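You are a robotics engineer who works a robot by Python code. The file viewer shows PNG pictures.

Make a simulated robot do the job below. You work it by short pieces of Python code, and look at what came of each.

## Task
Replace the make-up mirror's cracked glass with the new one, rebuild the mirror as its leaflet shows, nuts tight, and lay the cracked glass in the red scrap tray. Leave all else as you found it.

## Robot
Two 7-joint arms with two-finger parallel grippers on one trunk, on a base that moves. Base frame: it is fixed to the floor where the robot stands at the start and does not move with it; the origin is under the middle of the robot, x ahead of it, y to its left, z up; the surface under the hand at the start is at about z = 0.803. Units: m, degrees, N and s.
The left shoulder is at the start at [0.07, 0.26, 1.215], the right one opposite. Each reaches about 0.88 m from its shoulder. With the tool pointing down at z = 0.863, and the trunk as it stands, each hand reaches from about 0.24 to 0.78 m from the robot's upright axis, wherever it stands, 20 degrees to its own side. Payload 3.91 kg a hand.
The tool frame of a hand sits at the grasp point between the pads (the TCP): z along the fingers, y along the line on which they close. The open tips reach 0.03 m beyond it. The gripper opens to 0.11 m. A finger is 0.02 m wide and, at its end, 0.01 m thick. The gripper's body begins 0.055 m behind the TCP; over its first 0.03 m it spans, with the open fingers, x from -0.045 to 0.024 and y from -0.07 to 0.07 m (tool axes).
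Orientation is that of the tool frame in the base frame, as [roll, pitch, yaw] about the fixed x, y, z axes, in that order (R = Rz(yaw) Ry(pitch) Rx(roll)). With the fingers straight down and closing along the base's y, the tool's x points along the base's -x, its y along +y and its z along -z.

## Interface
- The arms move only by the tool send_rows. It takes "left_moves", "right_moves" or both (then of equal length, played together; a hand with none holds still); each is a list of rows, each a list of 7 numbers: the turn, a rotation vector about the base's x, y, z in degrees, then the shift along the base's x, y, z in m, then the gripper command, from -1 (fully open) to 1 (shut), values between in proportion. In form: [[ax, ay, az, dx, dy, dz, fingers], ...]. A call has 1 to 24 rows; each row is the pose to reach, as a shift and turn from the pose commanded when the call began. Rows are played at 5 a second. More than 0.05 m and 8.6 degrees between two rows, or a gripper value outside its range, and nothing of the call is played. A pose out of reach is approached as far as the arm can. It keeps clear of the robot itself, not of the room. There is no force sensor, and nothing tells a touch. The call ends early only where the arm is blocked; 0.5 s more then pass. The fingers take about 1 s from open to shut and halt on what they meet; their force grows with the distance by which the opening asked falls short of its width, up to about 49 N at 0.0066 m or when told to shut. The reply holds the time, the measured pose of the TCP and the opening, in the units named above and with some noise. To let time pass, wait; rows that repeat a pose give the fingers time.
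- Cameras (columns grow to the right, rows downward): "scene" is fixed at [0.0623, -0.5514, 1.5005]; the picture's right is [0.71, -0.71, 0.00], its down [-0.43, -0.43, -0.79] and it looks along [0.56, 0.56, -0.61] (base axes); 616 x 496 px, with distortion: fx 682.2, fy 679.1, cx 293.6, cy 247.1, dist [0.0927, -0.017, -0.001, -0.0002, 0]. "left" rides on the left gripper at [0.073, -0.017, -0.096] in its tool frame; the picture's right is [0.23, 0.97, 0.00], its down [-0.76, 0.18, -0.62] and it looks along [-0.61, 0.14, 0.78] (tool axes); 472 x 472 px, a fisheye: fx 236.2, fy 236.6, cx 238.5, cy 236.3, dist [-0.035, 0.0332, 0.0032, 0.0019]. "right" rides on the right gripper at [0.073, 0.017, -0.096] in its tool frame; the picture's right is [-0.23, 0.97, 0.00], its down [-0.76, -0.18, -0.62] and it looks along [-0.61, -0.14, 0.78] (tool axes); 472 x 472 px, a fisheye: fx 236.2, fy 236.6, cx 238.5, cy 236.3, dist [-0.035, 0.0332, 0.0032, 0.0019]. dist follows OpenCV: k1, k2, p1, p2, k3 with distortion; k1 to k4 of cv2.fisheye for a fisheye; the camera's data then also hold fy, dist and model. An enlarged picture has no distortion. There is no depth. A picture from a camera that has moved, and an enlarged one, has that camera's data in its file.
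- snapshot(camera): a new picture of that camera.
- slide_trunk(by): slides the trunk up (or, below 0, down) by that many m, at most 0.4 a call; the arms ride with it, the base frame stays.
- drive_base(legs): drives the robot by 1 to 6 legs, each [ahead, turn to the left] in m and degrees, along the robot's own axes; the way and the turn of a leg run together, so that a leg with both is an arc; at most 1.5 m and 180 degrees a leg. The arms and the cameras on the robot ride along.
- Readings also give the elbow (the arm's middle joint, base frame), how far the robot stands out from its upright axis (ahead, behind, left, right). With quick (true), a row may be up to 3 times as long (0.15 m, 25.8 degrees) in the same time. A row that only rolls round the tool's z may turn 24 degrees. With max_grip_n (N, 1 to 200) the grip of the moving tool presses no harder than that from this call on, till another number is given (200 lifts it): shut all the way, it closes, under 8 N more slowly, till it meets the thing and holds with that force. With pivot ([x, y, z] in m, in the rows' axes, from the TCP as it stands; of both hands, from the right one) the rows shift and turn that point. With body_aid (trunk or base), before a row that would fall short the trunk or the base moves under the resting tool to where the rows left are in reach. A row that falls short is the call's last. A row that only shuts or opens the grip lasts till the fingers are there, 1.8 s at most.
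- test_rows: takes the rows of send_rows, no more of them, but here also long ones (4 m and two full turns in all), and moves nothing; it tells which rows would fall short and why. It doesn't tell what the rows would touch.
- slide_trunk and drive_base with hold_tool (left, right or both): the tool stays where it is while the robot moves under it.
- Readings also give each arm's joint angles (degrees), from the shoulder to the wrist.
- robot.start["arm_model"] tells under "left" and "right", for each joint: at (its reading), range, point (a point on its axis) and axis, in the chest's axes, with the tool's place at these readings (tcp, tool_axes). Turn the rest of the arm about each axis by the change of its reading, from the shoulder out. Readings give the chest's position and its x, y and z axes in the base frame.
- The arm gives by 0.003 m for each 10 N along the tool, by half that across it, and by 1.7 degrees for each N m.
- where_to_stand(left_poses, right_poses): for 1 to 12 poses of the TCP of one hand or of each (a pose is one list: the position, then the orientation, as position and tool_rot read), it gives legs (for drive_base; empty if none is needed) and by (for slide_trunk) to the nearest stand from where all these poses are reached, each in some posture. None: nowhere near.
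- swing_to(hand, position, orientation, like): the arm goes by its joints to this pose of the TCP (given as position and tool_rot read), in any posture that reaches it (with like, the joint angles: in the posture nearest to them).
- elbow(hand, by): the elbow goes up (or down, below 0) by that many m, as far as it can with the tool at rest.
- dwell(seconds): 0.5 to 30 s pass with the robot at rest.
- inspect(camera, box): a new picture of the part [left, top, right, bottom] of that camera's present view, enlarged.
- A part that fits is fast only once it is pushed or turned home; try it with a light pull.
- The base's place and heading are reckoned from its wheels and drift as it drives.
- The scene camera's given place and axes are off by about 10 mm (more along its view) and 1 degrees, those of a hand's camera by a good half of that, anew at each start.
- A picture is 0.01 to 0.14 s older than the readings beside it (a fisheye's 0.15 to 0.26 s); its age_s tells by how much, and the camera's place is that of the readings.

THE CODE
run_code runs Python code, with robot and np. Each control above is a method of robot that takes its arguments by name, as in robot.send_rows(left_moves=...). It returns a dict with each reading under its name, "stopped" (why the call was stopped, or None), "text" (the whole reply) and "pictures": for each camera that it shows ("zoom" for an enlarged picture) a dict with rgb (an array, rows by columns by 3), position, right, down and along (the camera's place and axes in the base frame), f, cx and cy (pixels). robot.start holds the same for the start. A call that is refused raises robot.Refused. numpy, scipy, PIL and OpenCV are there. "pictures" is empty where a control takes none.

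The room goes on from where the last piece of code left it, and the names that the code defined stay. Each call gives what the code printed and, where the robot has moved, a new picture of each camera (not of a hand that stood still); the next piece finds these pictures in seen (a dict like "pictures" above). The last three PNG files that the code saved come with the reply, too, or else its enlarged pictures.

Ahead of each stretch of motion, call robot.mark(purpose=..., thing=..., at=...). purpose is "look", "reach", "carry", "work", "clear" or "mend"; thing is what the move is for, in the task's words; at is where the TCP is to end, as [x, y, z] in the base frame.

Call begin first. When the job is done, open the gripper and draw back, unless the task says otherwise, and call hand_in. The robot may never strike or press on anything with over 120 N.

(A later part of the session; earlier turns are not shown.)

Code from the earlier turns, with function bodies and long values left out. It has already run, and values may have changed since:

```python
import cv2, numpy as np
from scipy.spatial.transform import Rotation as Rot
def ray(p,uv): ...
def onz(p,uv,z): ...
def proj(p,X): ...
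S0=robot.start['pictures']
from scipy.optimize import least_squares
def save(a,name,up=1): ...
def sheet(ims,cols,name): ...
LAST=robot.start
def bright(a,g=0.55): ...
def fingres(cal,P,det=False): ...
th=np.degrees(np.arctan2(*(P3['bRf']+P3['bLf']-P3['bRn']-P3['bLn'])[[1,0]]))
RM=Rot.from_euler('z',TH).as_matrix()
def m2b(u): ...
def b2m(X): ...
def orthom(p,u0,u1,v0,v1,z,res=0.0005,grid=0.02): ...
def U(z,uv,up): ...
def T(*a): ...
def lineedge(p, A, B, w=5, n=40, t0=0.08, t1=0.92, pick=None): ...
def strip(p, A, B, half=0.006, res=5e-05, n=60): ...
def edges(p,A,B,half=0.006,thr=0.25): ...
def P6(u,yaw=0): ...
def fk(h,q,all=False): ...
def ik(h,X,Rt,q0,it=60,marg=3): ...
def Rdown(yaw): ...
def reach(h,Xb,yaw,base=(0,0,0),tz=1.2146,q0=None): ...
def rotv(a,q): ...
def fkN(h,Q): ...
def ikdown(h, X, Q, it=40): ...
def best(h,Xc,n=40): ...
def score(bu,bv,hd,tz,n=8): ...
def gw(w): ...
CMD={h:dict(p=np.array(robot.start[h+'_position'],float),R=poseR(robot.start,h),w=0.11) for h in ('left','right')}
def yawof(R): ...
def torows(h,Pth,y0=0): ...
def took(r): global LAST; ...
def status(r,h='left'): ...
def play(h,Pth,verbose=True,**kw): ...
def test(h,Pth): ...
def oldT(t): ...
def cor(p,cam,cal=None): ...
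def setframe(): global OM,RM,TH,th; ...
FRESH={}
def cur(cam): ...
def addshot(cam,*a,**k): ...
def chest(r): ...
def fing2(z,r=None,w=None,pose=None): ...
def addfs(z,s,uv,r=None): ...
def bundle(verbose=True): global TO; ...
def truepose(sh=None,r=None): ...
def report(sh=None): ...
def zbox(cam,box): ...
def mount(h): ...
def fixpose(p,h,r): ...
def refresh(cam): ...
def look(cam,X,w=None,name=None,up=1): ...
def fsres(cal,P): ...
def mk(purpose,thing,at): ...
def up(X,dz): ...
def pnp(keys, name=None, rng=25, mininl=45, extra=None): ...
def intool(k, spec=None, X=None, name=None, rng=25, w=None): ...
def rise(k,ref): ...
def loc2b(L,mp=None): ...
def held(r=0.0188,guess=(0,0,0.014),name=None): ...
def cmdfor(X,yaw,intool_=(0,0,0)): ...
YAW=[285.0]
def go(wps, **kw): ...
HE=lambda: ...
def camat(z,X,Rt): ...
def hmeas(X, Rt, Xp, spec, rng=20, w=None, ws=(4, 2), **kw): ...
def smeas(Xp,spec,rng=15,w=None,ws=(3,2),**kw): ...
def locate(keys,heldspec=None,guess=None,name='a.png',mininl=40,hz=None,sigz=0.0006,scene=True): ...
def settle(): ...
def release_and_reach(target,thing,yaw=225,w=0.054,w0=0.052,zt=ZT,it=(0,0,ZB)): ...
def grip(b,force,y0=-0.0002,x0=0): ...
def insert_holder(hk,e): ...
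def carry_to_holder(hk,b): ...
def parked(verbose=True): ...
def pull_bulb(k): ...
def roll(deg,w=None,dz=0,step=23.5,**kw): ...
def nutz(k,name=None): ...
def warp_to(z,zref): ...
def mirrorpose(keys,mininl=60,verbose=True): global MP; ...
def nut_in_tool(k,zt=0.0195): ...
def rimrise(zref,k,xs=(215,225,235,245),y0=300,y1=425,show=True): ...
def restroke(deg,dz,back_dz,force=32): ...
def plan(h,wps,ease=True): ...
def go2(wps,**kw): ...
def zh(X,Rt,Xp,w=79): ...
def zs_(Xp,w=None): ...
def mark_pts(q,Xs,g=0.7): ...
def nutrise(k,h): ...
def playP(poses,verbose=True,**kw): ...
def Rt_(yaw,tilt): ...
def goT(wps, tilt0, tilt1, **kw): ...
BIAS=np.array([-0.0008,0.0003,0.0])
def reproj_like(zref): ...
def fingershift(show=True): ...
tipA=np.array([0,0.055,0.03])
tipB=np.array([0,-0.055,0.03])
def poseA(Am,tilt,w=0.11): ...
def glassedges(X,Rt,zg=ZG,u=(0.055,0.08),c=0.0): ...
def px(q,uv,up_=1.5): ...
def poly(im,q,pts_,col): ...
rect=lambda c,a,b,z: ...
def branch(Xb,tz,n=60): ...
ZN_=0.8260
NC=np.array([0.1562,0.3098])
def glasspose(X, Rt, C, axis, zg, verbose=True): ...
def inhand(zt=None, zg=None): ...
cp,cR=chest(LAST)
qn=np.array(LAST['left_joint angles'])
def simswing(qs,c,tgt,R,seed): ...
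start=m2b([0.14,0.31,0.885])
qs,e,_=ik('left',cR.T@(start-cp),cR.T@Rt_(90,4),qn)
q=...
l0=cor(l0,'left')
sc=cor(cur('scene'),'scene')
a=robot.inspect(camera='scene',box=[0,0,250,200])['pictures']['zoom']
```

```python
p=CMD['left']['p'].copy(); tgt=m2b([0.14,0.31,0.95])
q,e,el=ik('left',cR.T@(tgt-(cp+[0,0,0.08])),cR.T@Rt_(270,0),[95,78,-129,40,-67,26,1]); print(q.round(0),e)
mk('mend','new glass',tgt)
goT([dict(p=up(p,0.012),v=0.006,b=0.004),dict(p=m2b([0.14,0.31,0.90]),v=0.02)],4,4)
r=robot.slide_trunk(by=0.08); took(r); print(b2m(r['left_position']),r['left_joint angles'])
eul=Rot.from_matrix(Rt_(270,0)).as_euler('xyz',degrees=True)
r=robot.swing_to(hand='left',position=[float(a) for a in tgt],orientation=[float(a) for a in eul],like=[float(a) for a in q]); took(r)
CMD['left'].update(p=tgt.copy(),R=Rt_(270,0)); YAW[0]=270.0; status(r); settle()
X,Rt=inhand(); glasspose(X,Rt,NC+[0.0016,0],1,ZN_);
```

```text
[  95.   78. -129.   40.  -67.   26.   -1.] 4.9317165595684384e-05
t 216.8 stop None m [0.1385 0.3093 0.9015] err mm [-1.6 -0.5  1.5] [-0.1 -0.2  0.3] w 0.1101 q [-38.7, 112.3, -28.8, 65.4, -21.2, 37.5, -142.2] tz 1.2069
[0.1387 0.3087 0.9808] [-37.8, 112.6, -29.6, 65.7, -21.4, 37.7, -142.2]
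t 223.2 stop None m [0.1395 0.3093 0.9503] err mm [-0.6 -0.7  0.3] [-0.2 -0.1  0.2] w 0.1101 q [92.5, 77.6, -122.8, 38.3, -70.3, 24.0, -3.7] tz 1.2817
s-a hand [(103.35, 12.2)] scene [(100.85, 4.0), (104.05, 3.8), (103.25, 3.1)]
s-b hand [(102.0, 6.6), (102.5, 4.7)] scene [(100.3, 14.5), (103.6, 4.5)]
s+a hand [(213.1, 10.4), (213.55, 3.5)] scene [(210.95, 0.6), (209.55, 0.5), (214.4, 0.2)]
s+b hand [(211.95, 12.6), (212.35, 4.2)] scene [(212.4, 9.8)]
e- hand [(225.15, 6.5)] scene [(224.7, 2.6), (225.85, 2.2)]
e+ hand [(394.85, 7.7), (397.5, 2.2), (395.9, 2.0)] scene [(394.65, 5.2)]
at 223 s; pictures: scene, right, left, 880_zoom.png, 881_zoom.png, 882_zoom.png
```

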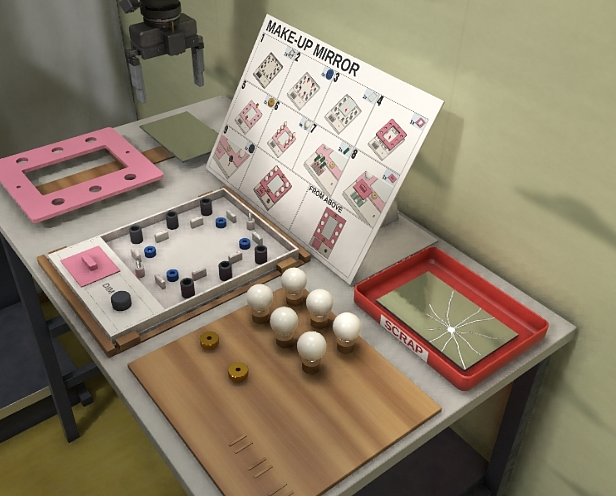

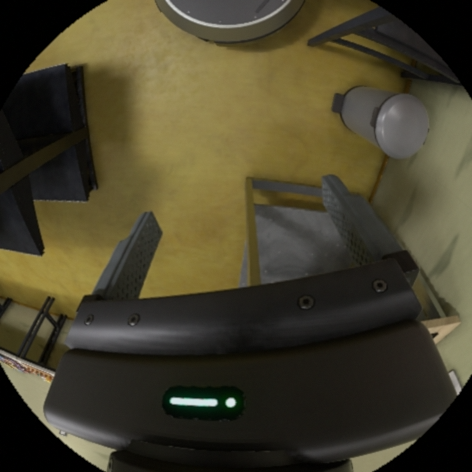

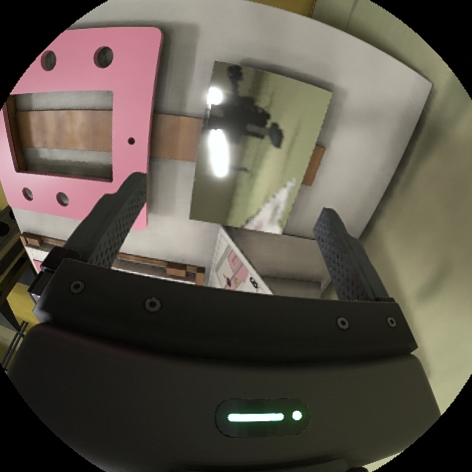

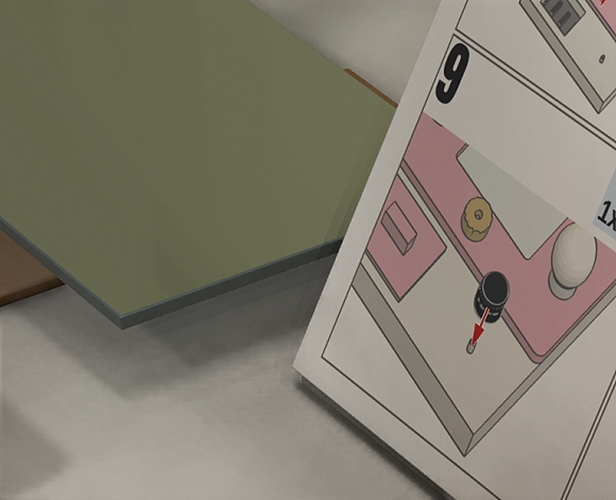

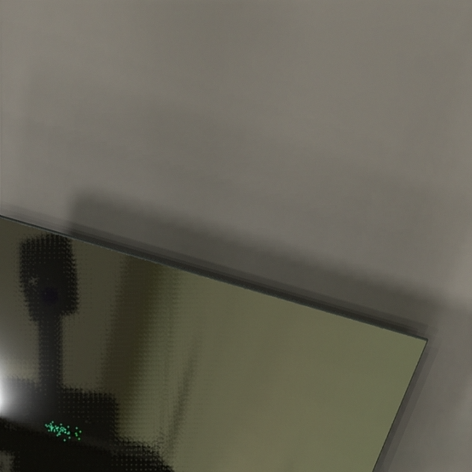

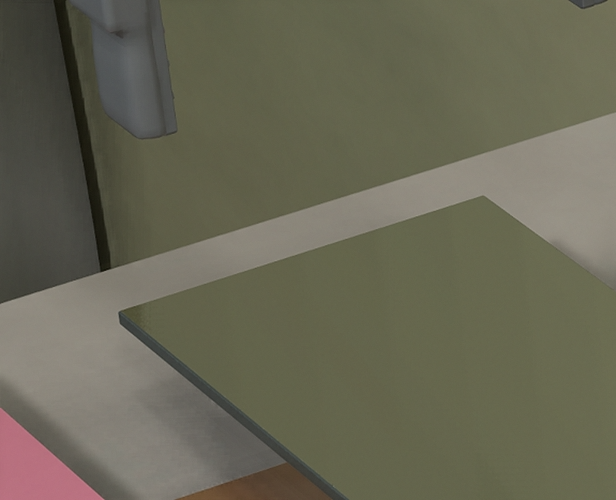

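```python
YAW[0]=270.3; TL=-2.4; NC=np.array([0.1580,0.3098])
def poseN(Am,tilt,w=0.11):
    R=Rt_(YAW[0],tilt); return (m2b(np.array(Am))-RM@BIAS-R@tipB,R,w)
print((Rt_(270,TL)@tipB)@RM,(Rt_(270,TL)@tipA)@RM)
v=0.3098; end=poseN([0.1013,v,ZN_-0.0025],TL)[0]
YAW[0]=270.0
wps=[dict(p=up(end,0.04),yaw=270.3,v=0.025,b=0.015),dict(p=up(end,0.006),v=0.015),dict(p=end,v=0.004)]
go(wps,dry=True)
mk('reach','new glass',end)
goT(wps,0,TL); settle()
X,Rt=inhand(); print('near tip',b2m(X+Rt@tipB)*1e3,'far tip',b2m(X+Rt@tipA)*1e3)
glasspose(X,Rt,NC,1,ZN_)
q=zs_(m2b([0.156,0.31,0.835]),100); save(mark_pts(q,[X+Rt@np.array([a*0.0097,b*0.0559,0.03]) for a in (1,-1) for b in (1,-1)]),'b.png',1.6)
```

```text
[-0.0537  0.     -0.0323] [ 0.0562 -0.     -0.0277]
8 rows
every row is in reach
t 225.0 stop None m [0.1557 0.3099 0.8556] err mm [-0.1  0.2 -0.2] [-0.  -0.2  0. ] w 0.1101 q [66.8, 69.6, -120.9, 29.9, -46.2, 37.5, 10.7] tz 1.2835
near tip [101.3 309.8 823.5] far tip [211.202  310.3755 828.1063]
s-a hand [(102.95, 19.9), (103.3, 15.2)] scene [(104.1, 4.6), (100.85, 4.1), (103.2, 2.7)]
s-b hand [(102.25, 12.1), (102.65, 6.2)] scene [(100.15, 15.4), (103.45, 4.0)]
s+a hand [(211.65, 4.4), (212.0, 3.0)] scene [(211.0, 0.6), (209.5, 0.4), (213.85, 0.2)]
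s+b hand [(210.95, 12.0), (211.25, 9.6)] scene [(212.4, 9.1)]
e- hand None scene [(224.7, 2.5), (225.9, 0.7)]
e+ hand [(395.15, 9.3), (396.0, 3.8), (396.8, 3.3)] scene [(394.65, 4.9)]
at 225 s; pictures: scene, left, b.png
```

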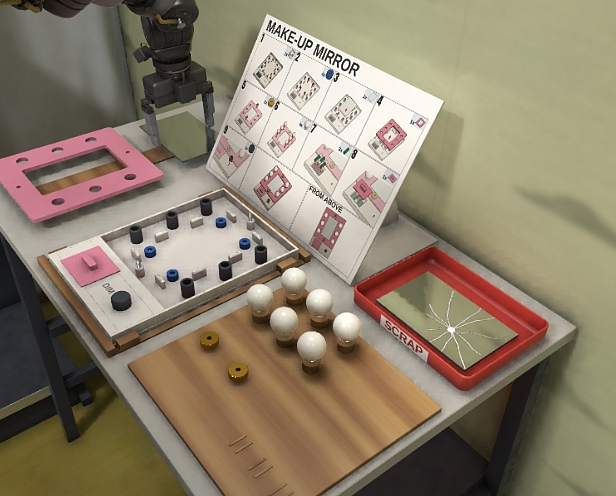

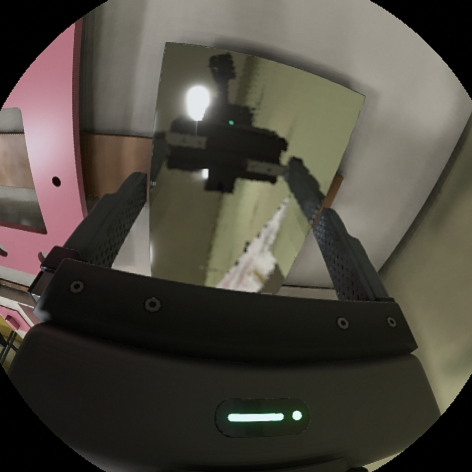

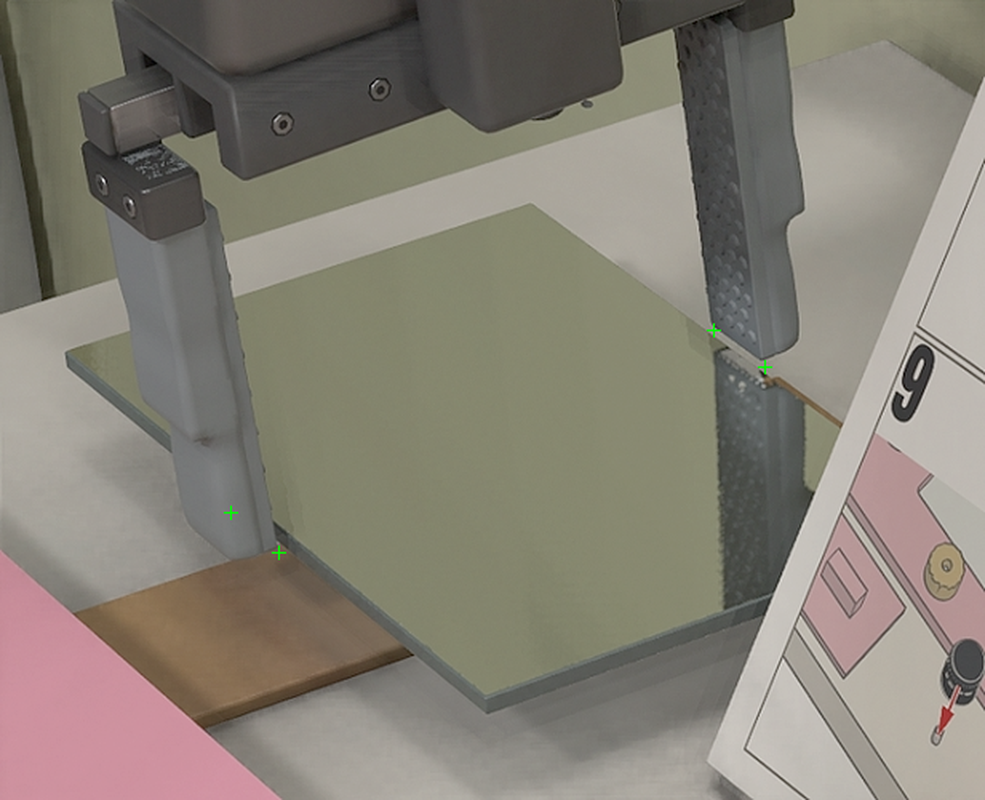

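```python
playP([poseN([0.1025,v,ZN_-0.0030],TL),poseN([0.1034,v,ZN_-0.0033],TL),poseN([0.1036,v,ZN_-0.0033],TL)]); settle()
X,Rt=inhand(); print('near tip',b2m(X+Rt@tipB)*1e3,'far tip',b2m(X+Rt@tipA)*1e3)
glasspose(X,Rt,NC+[0.001,0],1,ZN_)
q=zs_(m2b([0.213,0.31,0.828]),30); save(bright(q['rgb'],.7),'b.png',1.3)
qa=zh(X,Rt,m2b([0.104,0.315,ZN_]),50); qb=zh(X,Rt,m2b([0.2135,0.315,ZN_]),50)
sheet([bright(qa['rgb'],.6),bright(qb['rgb'],.6)],2,'a.png')
```

```text
t 226.5 stop None m [0.1589 0.31   0.8545] err mm [ 0.9  0.1 -0.5] [ 0.1 -0.1 -0.1] w 0.1101 q [66.0, 68.3, -122.0, 27.5, -45.4, 39.6, 11.3] tz 1.2834
near tip [103.6 309.8 822.7] far tip [213.502  310.3755 827.3063]
s-a hand [(104.2, 19.6), (103.9, 13.9)] scene [(101.3, 6.6), (101.95, 5.0), (105.45, 4.9)]
s-b hand [(103.05, 12.3), (103.45, 6.3)] scene [(101.15, 15.2)]
s+a hand [(213.35, 4.5), (213.7, 3.3)] scene [(217.1, 0.5), (216.85, 0.5), (210.7, 0.5)]
s+b hand [(212.4, 10.3), (212.7, 8.8)] scene [(213.4, 8.8)]
e- hand None scene [(224.5, 2.2), (225.65, 1.2)]
e+ hand [(394.3, 8.1), (395.2, 3.3), (395.95, 2.7)] scene [(394.55, 4.5)]
at 226 s; pictures: scene, left, b.png, a.png
```

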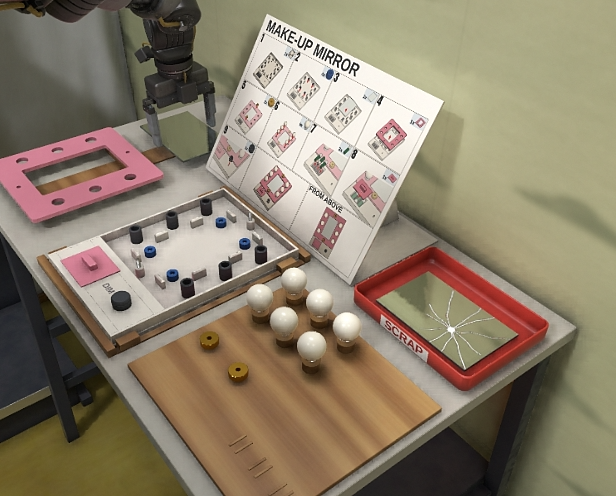

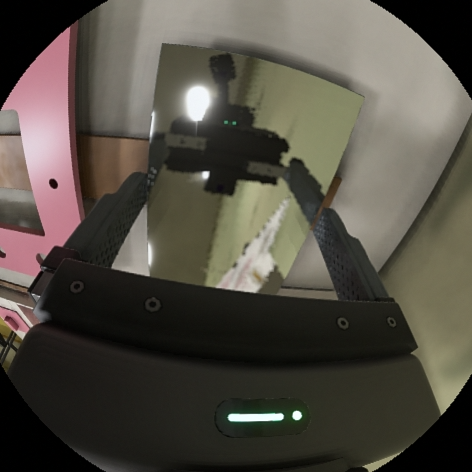

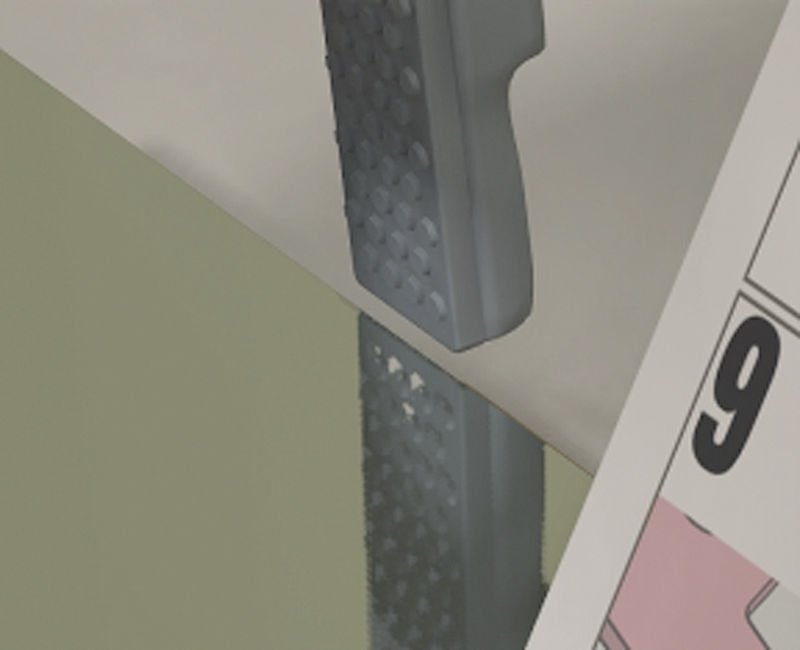

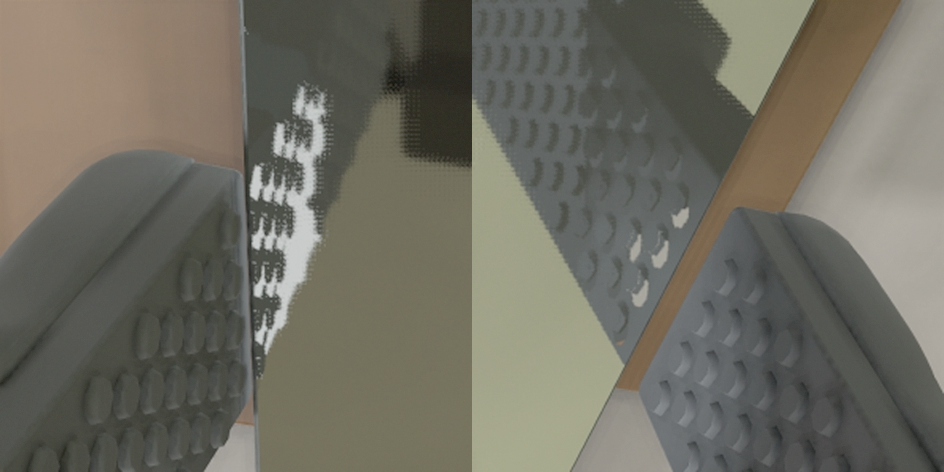

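```python
YAW[0]=270.4
playP([poseN([0.1039,v,ZN_-0.0043],TL),poseN([0.1042,v,ZN_-0.0053],TL),poseN([0.1045,v,ZN_-0.0063],TL),poseN([0.1046,v,ZN_-0.0073],TL)]); settle()
X,Rt=inhand(); print('near tip',b2m(X+Rt@tipB)*1e3,'far tip',b2m(X+Rt@tipA)*1e3)
glasspose(X,Rt,NC+[0.002,0],1,ZN_)
q=zs_(m2b([0.213,0.31,0.828]),30); save(bright(q['rgb'],.7),'a.png',1.3)
q=zs_(m2b([0.156,0.31,0.835]),100); save(mark_pts(q,[X+Rt@np.array([a*0.0097,b*0.0559,0.03]) for a in (1,-1) for b in (1,-1)]),'b.png',1.6)
```

```text
t 227.4 stop None m [0.1597 0.3095 0.8537] err mm [ 0.6 -0.4  2.7] [-0.  -0.2 -0.2] w 0.1101 q [65.0, 67.6, -122.1, 26.3, -44.4, 40.7, 11.9] tz 1.283
near tip [104.6 309.8 818.7] far tip [214.5008 310.5673 823.3063]
s-a hand [(105.95, 12.5), (105.65, 11.5)] scene [(106.1, 4.9), (102.65, 4.5), (105.2, 2.5)]
s-b hand [(104.45, 12.4), (104.85, 6.2)] scene [(102.0, 11.5), (105.2, 4.1)]
s+a hand [(213.0, 3.1), (213.35, 2.8)] scene [(217.45, 4.8)]
s+b hand [(211.75, 9.7), (212.05, 8.0)] scene [(214.15, 8.7)]
e- hand None scene [(224.35, 2.3), (225.6, 1.1)]
e+ hand [(395.1, 8.3), (395.9, 3.3), (396.65, 2.6)] scene [(394.45, 4.4)]
at 227 s; pictures: scene, a.png, b.png
```

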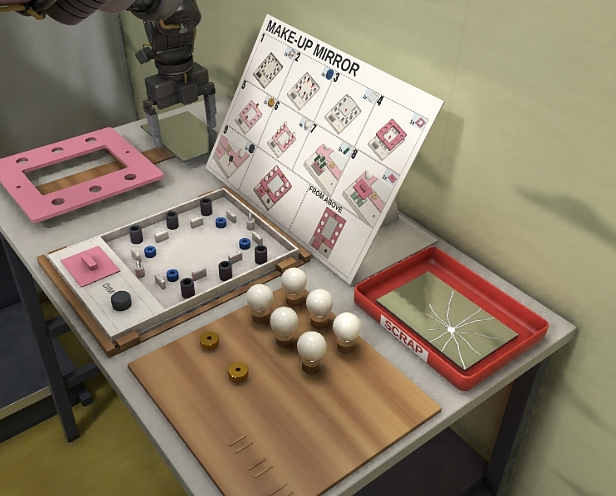

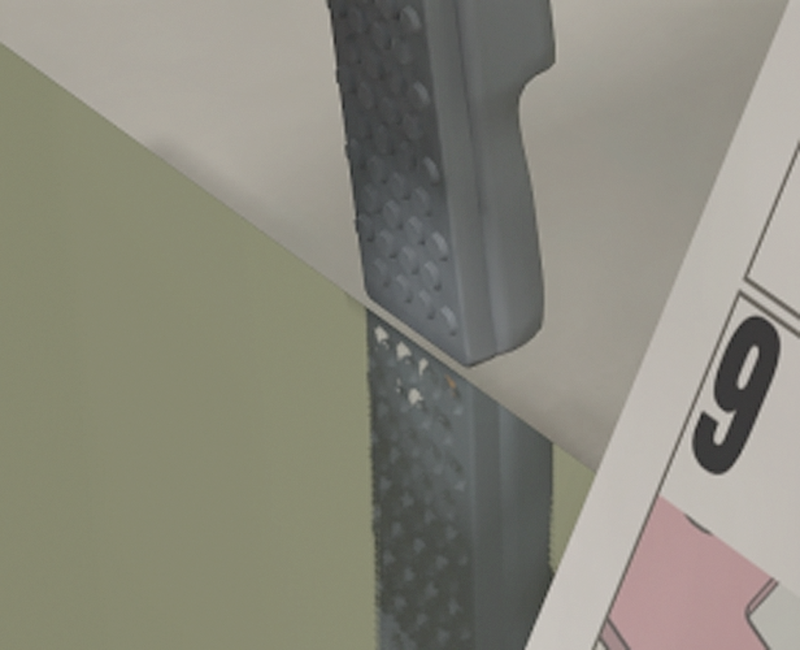

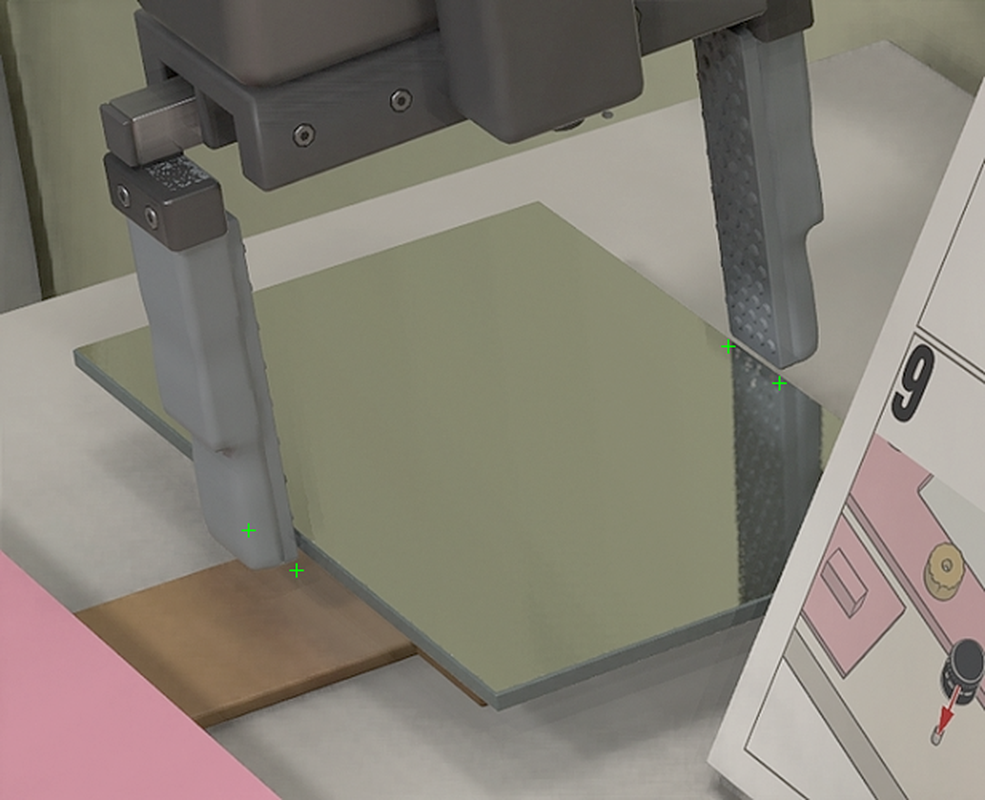

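```python
FRESH.clear(); fingershift(False)
qa=zh(X,Rt,m2b([0.105,0.315,ZN_]),40); qb=zh(X,Rt,m2b([0.2135,0.315,ZN_]),40)
sheet([bright(qa['rgb'],.6),bright(qb['rgb'],.6)],2,'a.png')
q=zs_(m2b([0.104,0.305,0.826]),20); q2=zs_(m2b([0.214,0.305,0.826]),20); sheet([bright(q['rgb'],.7),bright(q2['rgb'],.7)],2,'b.png')
# pose of the glass relative to the hand, from its edges
def glass_in_tool(zt0,W=0.1095,L=0.1697,verbose=True,tilt=None):
    t,M=HE(); I=np.eye(3); O=np.zeros(3); segs=[((0.045,1),(0.08,1)),((-0.005,1),(0.03,1)),((0.045,-1),(0.08,-1)),((-0.07,-1),(-0.03,-1)),((-0.08,1),(-0.05,1))]
    rays=[]
    for (x0,s),(x1,_) in segs:
        A=np.array([x0,s*W/2-0.00025,zt0(s)]);B=np.array([x1,s*W/2-0.00025,zt0(s)]); q=zh(O,I,(A+B)/2,100)
        E=lineedge(q,A,B,w=14,n=30); rays+= [(d,0,s) for d in ray(q,E)]
    A=np.array([L/2,-0.045,zt0(-.8)]);B=np.array([L/2,0.045,zt0(.8)]); q=zh(O,I,(A+B)/2,170); E=lineedge(q,A,B,w=10,n=40); rays+=[(d,1,1) for d in ray(q,E)]
    D=np.array([r[0] for r in rays]);K=np.array([r[1] for r in rays]);S=np.array([r[2] for r in rays])
    def res(x):
        R=Rot.from_rotvec(x[3:]).as_matrix(); o=R.T@(t-x[:3]); d=D@R; P=o+d*(-o[2]/d[:,2:3])
        return np.r_[np.where(K==0,P[:,1]-S*W/2,P[:,0]-L/2)/0.0001,(x[3]-np.radians(tilt or 0))/0.004,x[4]/0.01]
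    o=least_squares(res,np.r_[0,0,zt0(0),np.radians(tilt or 0),0,0],x_scale=1e-3,loss='cauchy',f_scale=1.5)
    if verbose: print('glass centre in tool mm',(o.x[:3]*1e3).round(2),'rot',np.degrees(o.x[3:]).round(2),'inl',(np.abs(o.fun[:-2])<2).mean().round(2))
    return o.x
glass_in_tool(lambda s:0.0275+0.0023*s,tilt=2.4)
```

```text
finger shifts mm [(-0.005182929252946681, array([-0.2,  0.8]), 0.43), (-0.014141073003844661, array([-0.2,  0.4]), 0.57)] opening 110.19104185624911
glass centre in tool mm [ 0.21  0.82 26.42] rot [ 5.03  0.07 -0.25] inl 0.77
at 227 s; pictures: a.png, b.png
```

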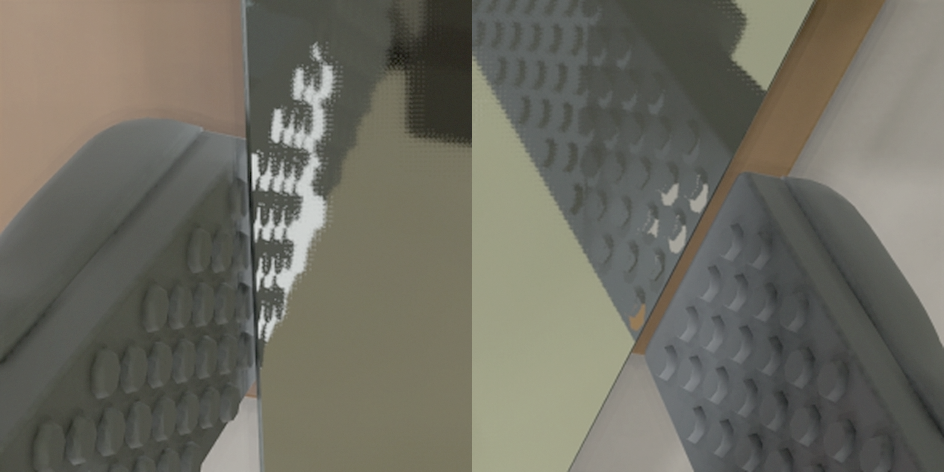

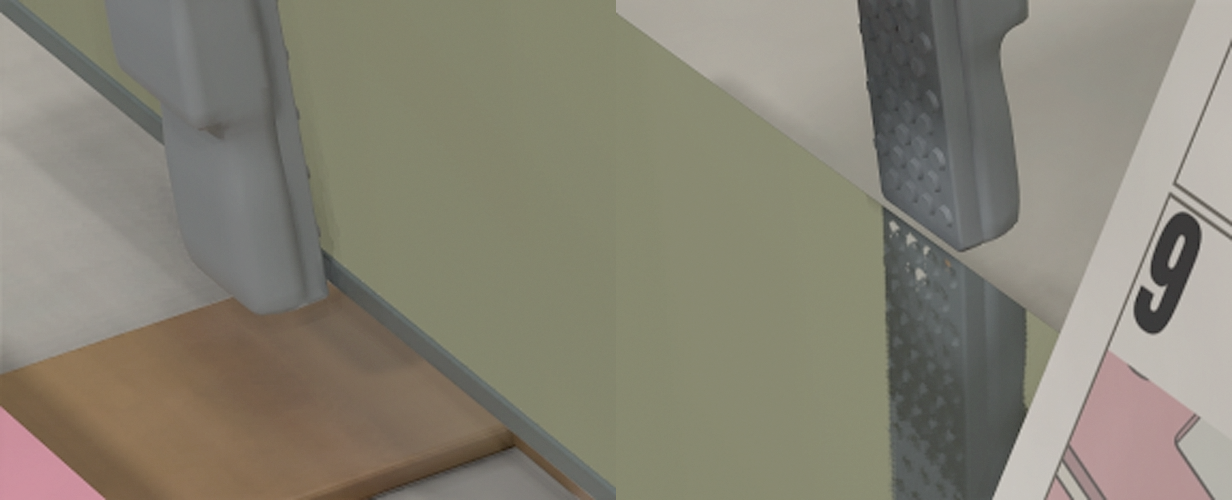

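```python
import os,glob
fs=sorted([f for f in glob.glob('*.png') if 'left' in f],key=os.path.getmtime); print(len(fs),fs[-16:])
```

```text
0 []
at 227 s; pictures: none, as the robot has not moved
```

```python
q=zs_(m2b([0.115,0.27,0.81]),50); save(bright(q['rgb'],.7),'a.png',1.5)
for z in (0.8035,0.8055,0.8065): print(z,'strip right edge',edges(q,[0.085,0.285,z],[0.105,0.285,z],0.008,.15))
for z in (0.8035,0.8065): print(z,'pedestal near edge',edges(q,[0.12,0.262,z],[0.12,0.278,z],0.015,.15))
qh=zh(X,Rt,m2b([0.08,0.335,0.806]),79)
for z in (0.8035,0.8055,0.8065): print(z,'hand: strip left edge',edges(qh,[0.07,0.335,z],[0.09,0.335,z],0.008,.15),'scene',edges(zs_(m2b([0.075,0.335,0.806]),50),[0.075,0.335,z],[0.09,0.335,z],0.008,.15))
```

```text
0.8035 strip right edge [(279.75, 3.5), (280.65, 4.2), (281.25, 2.5), (284.7, 1.9), (285.75, 2.2)]
0.8055 strip right edge [(277.55, 4.2), (278.2, 2.5), (281.6, 2.0), (282.65, 2.2)]
0.8065 strip right edge [(280.1, 2.0), (281.15, 2.1), (281.85, 0.5)]
0.8035 pedestal near edge [(123.15, 4.7), (122.25, 2.4), (119.55, 4.6), (118.05, 8.5)]
0.8065 pedestal near edge [(120.85, 4.7), (119.95, 2.5), (117.25, 4.7), (115.8, 7.1)]
0.8035 hand: strip left edge [(335.5, 7.1), (336.05, 5.5), (337.15, 4.8), (337.6, 5.0)] scene [(335.4, 5.1)]
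0.8055 hand: strip left edge [(336.1, 7.0), (336.65, 5.4), (337.75, 4.8), (338.2, 5.1)] scene [(332.2, 5.2)]
0.8065 hand: strip left edge [(336.45, 7.1), (337.0, 5.4), (338.05, 4.8), (338.5, 5.1)] scene [(330.55, 5.3)]
at 227 s; pictures: a.png
```

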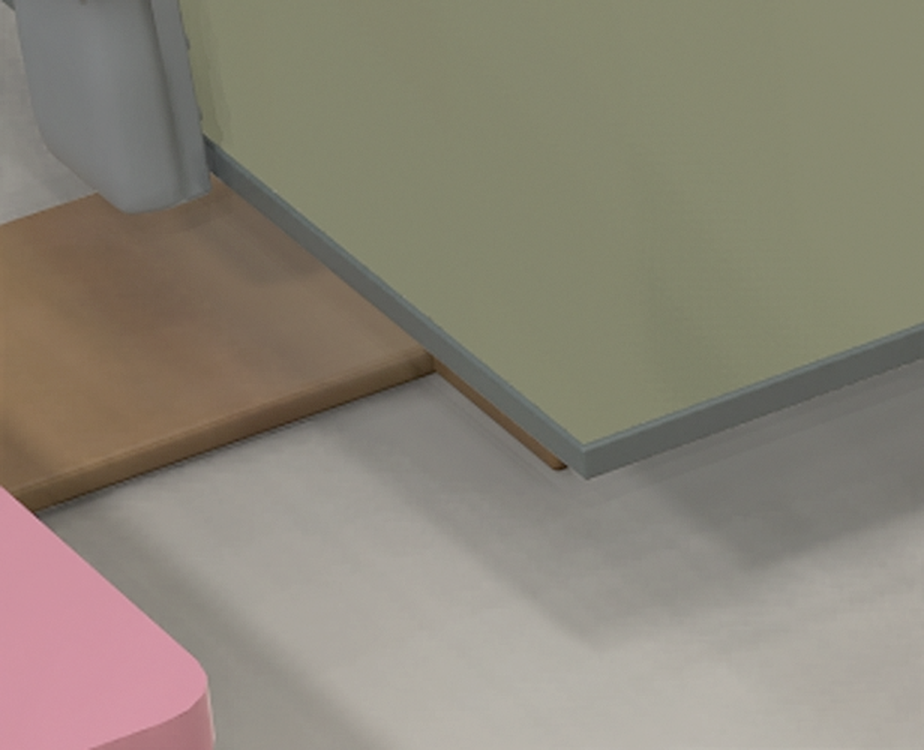

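```python
def poseF(Fm,tilt,w=0.11):
    R=Rt_(YAW[0],tilt); return (m2b(np.array(Fm))-RM@BIAS-R@tipA,R,w)
vf=0.3105; T2=-8.5
mk('mend','new glass',poseF([0.215,vf,ZN_-0.003],0)[0])
playP([poseF([0.2140,vf,ZN_+0.0005],TL),poseF([0.2130,vf,ZN_+0.0028],-3.0),poseF([0.2125,vf,ZN_+0.003],-4.3),poseF([0.2125,vf,ZN_+0.003],-5.7),poseF([0.2127,vf,ZN_+0.003],-7.1),poseF([0.2132,vf,ZN_+0.0026],-8.2),poseF([0.2140,vf,ZN_+0.0020],T2),poseF([0.2147,vf,ZN_+0.0015],T2),poseF([0.2149,vf,ZN_+0.0014],T2)]); settle()
X,Rt=inhand(); print('near tip',b2m(X+Rt@tipB)*1e3,'far tip',b2m(X+Rt@tipA)*1e3)
glasspose(X,Rt,NC+[0.002,0],1,ZN_)
def views():
    q=zs_(m2b([0.104,0.305,0.82]),35); q2=zs_(m2b([0.214,0.305,0.826]),20); sheet([bright(q['rgb'],.7),bright(q2['rgb'],.7)],2,'b.png')
    qa=zh(X,Rt,m2b([0.105,0.315,ZN_]),40); qb=zh(X,Rt,m2b([0.2145,0.315,ZN_]),40)
    sheet([bright(qa['rgb'],.6),bright(qb['rgb'],.6)],2,'a.png')
views()
```

```text
t 229.5 stop None m [0.1571 0.3086 0.8485] err mm [ 0.1 -1.2 -0.4] [ 0.2 -0.   0. ] w 0.1101 q [64.1, 76.0, -112.4, 41.4, -40.6, 26.9, 13.4] tz 1.2833
near tip [106.1109 309.7405 811.141 ] far tip [214.9 310.5 827.4]
s-a hand [(105.1, 9.3)] scene [(102.95, 4.3), (106.45, 3.9), (105.6, 3.1)]
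s-b hand [(104.2, 11.5), (104.65, 4.4)] scene [(102.55, 12.7), (105.85, 5.8)]
s+a hand [(215.05, 3.2), (215.4, 2.2), (213.7, 0.8)] scene [(217.45, 4.7)]
s+b hand [(213.8, 6.2), (214.1, 4.5)] scene [(214.8, 9.0)]
e- hand None scene [(224.55, 2.3)]
e+ hand [(394.85, 9.5), (395.7, 3.1)] scene [(394.55, 6.0)]
at 229 s; pictures: scene, left, b.png, a.png
```

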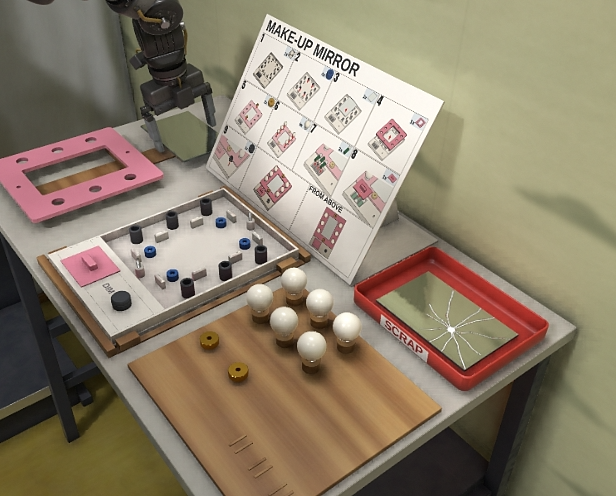

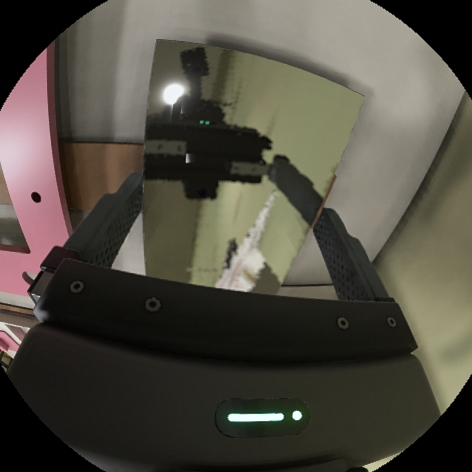

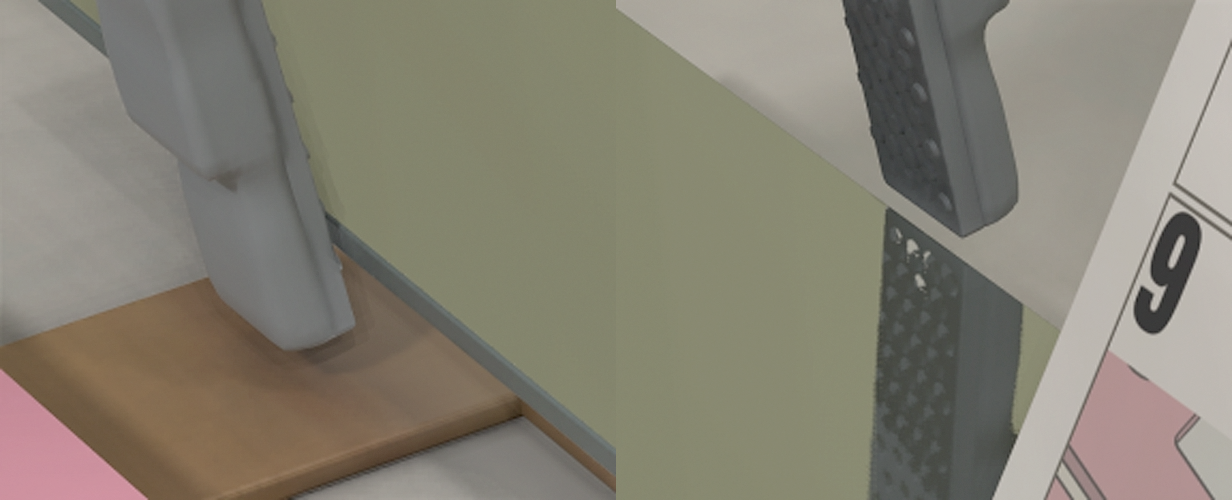

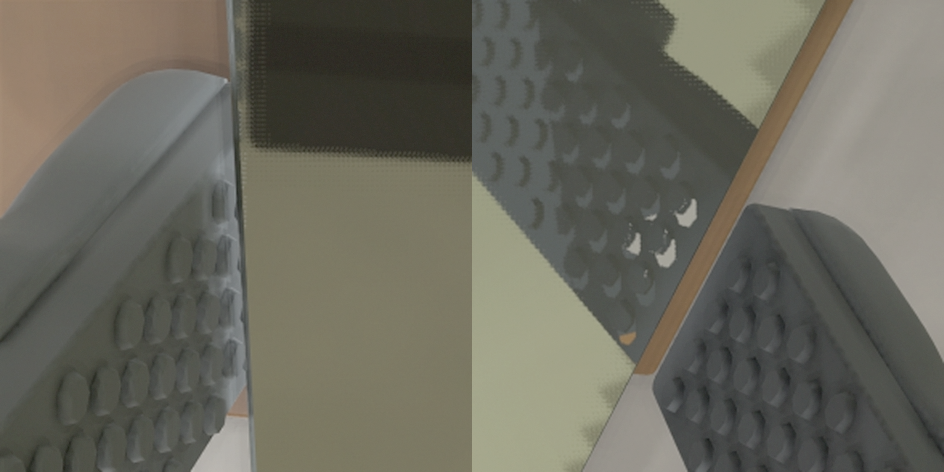

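```python
playP([poseF([0.2158,vf,ZN_+0.0012],T2),poseF([0.2162,vf,ZN_+0.0002],T2),poseF([0.2166,vf,ZN_-0.0010],T2),poseF([0.2168,vf,ZN_-0.0022],T2),poseF([0.2168,vf,ZN_-0.0032],T2)]); settle()
X,Rt=inhand(); print('near tip',b2m(X+Rt@tipB)*1e3,'far tip',b2m(X+Rt@tipA)*1e3)
glasspose(X,Rt,NC+[0.003,0],1,ZN_); views()
```

```text
t 231.2 stop None m [0.1586 0.3095 0.8438] err mm [-0.2 -0.2 -0.5] [ 0.1  0.2 -0.2] w 0.1101 q [62.8, 75.0, -112.3, 39.9, -39.5, 28.0, 13.9] tz 1.2832
near tip [108.0109 309.7405 806.541 ] far tip [216.8 310.5 822.8]
s-a hand None scene [(104.4, 4.3), (107.9, 3.9), (107.0, 2.9)]
s-b hand [(105.1, 11.3), (105.5, 4.8)] scene [(103.9, 12.7), (107.2, 5.8)]
s+a hand [(216.15, 2.1), (216.5, 1.8), (212.95, 0.6)] scene [(217.45, 4.7)]
s+b hand [(214.9, 5.4), (215.2, 4.4)] scene [(216.15, 8.8)]
e- hand None scene [(224.55, 2.4)]
e+ hand [(395.15, 10.0), (396.0, 3.4)] scene [(394.55, 6.0)]
at 231 s; pictures: scene, left, b.png, a.png
```

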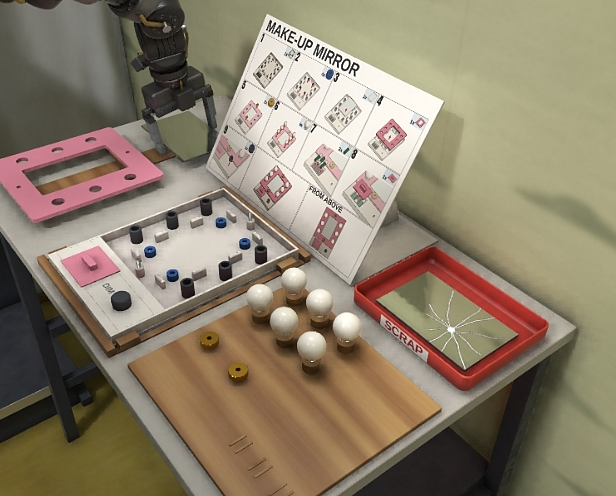

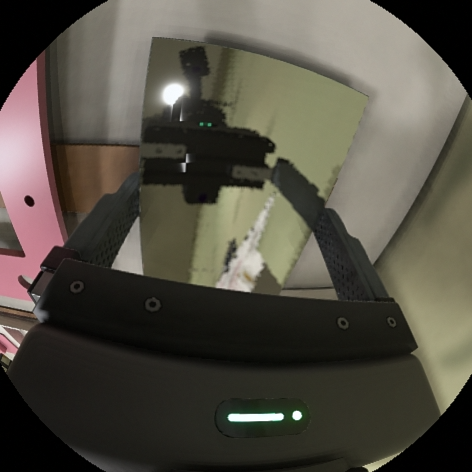

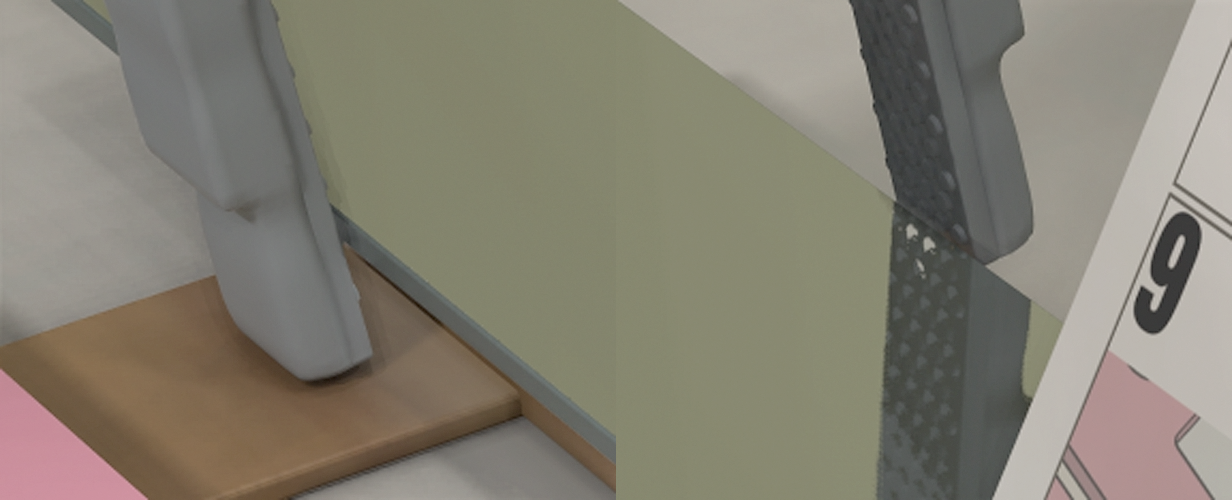

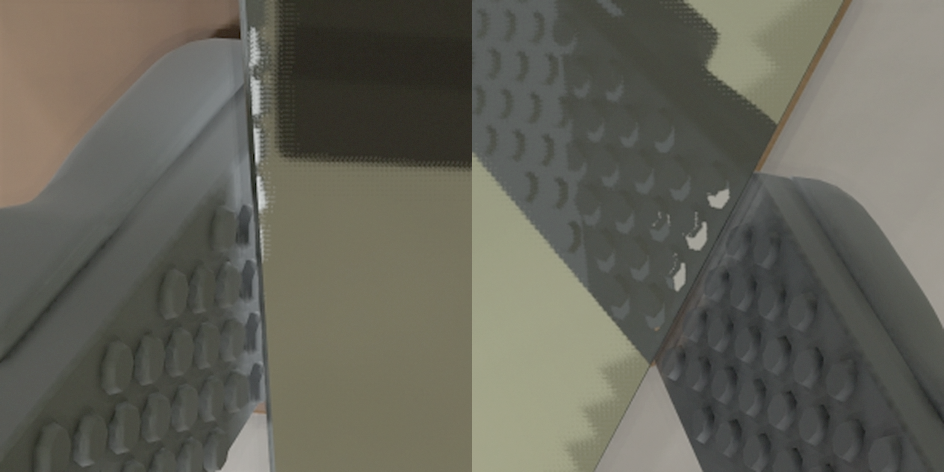

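```python
seq=[poseF([0.2166-0.0030*(i/9),vf,ZN_-min(0.0058,0.0036+0.0009*i)],t) for i,t in enumerate([-7.9,-7.0,-6.0,-5.0,-4.0,-3.0,-2.0,-1.0,-0.2,0.0])]
p0,R0=CMD['left']['p'],CMD['left']['R']
txt=robot.test_rows(left_moves=[[*[float(a) for a in np.degrees(Rot.from_matrix(R@R0.T).as_rotvec())],*[float(a) for a in p-p0],-1] for p,R,w in seq])['text']; print(txt)
assert 'every row' in txt
playP(seq); settle()
X,Rt=inhand(); print('near tip',b2m(X+Rt@tipB)*1e3,'far tip',b2m(X+Rt@tipA)*1e3)
glasspose(X,Rt,NC+[0.001,0],1,ZN_); views()
q=zs_(m2b([0.156,0.31,0.835]),100); save(mark_pts(q,[X+Rt@np.array([a*0.0097,b*0.0559,0.03]) for a in (1,-1) for b in (1,-1)]),'c.png',1.6)
```

```text
every row is in reach
t 233.4 stop None m [0.1598 0.3096 0.8487] err mm [ 0.4 -0.2 -1.5] [-0.   0.  -0.1] w 0.1101 q [62.2, 63.0, -129.6, 18.0, -41.0, 50.8, 16.1] tz 1.2833
near tip [103.6027 309.7321 820.2   ] far tip [213.6 310.5 820.2]
s-a hand [(102.2, 16.0)] scene [(101.25, 4.2), (106.6, 3.9)]
s-b hand [(101.1, 14.7), (101.5, 7.0)] scene [(106.0, 17.2)]
s+a hand [(213.5, 4.8), (213.8, 1.7)] scene [(211.1, 0.6), (217.1, 0.5), (216.85, 0.5)]
s+b hand [(212.45, 9.7), (212.75, 5.1)] scene [(213.85, 8.2)]
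e- hand None scene [(222.35, 1.0), (224.3, 0.9), (228.25, 0.6)]
e+ hand [(394.55, 11.3), (395.4, 3.6), (396.2, 3.6)] scene [(397.9, 0.4), (391.75, 0.1), (394.55, 0.1)]
at 233 s; pictures: scene, left, b.png, a.png, c.png
```

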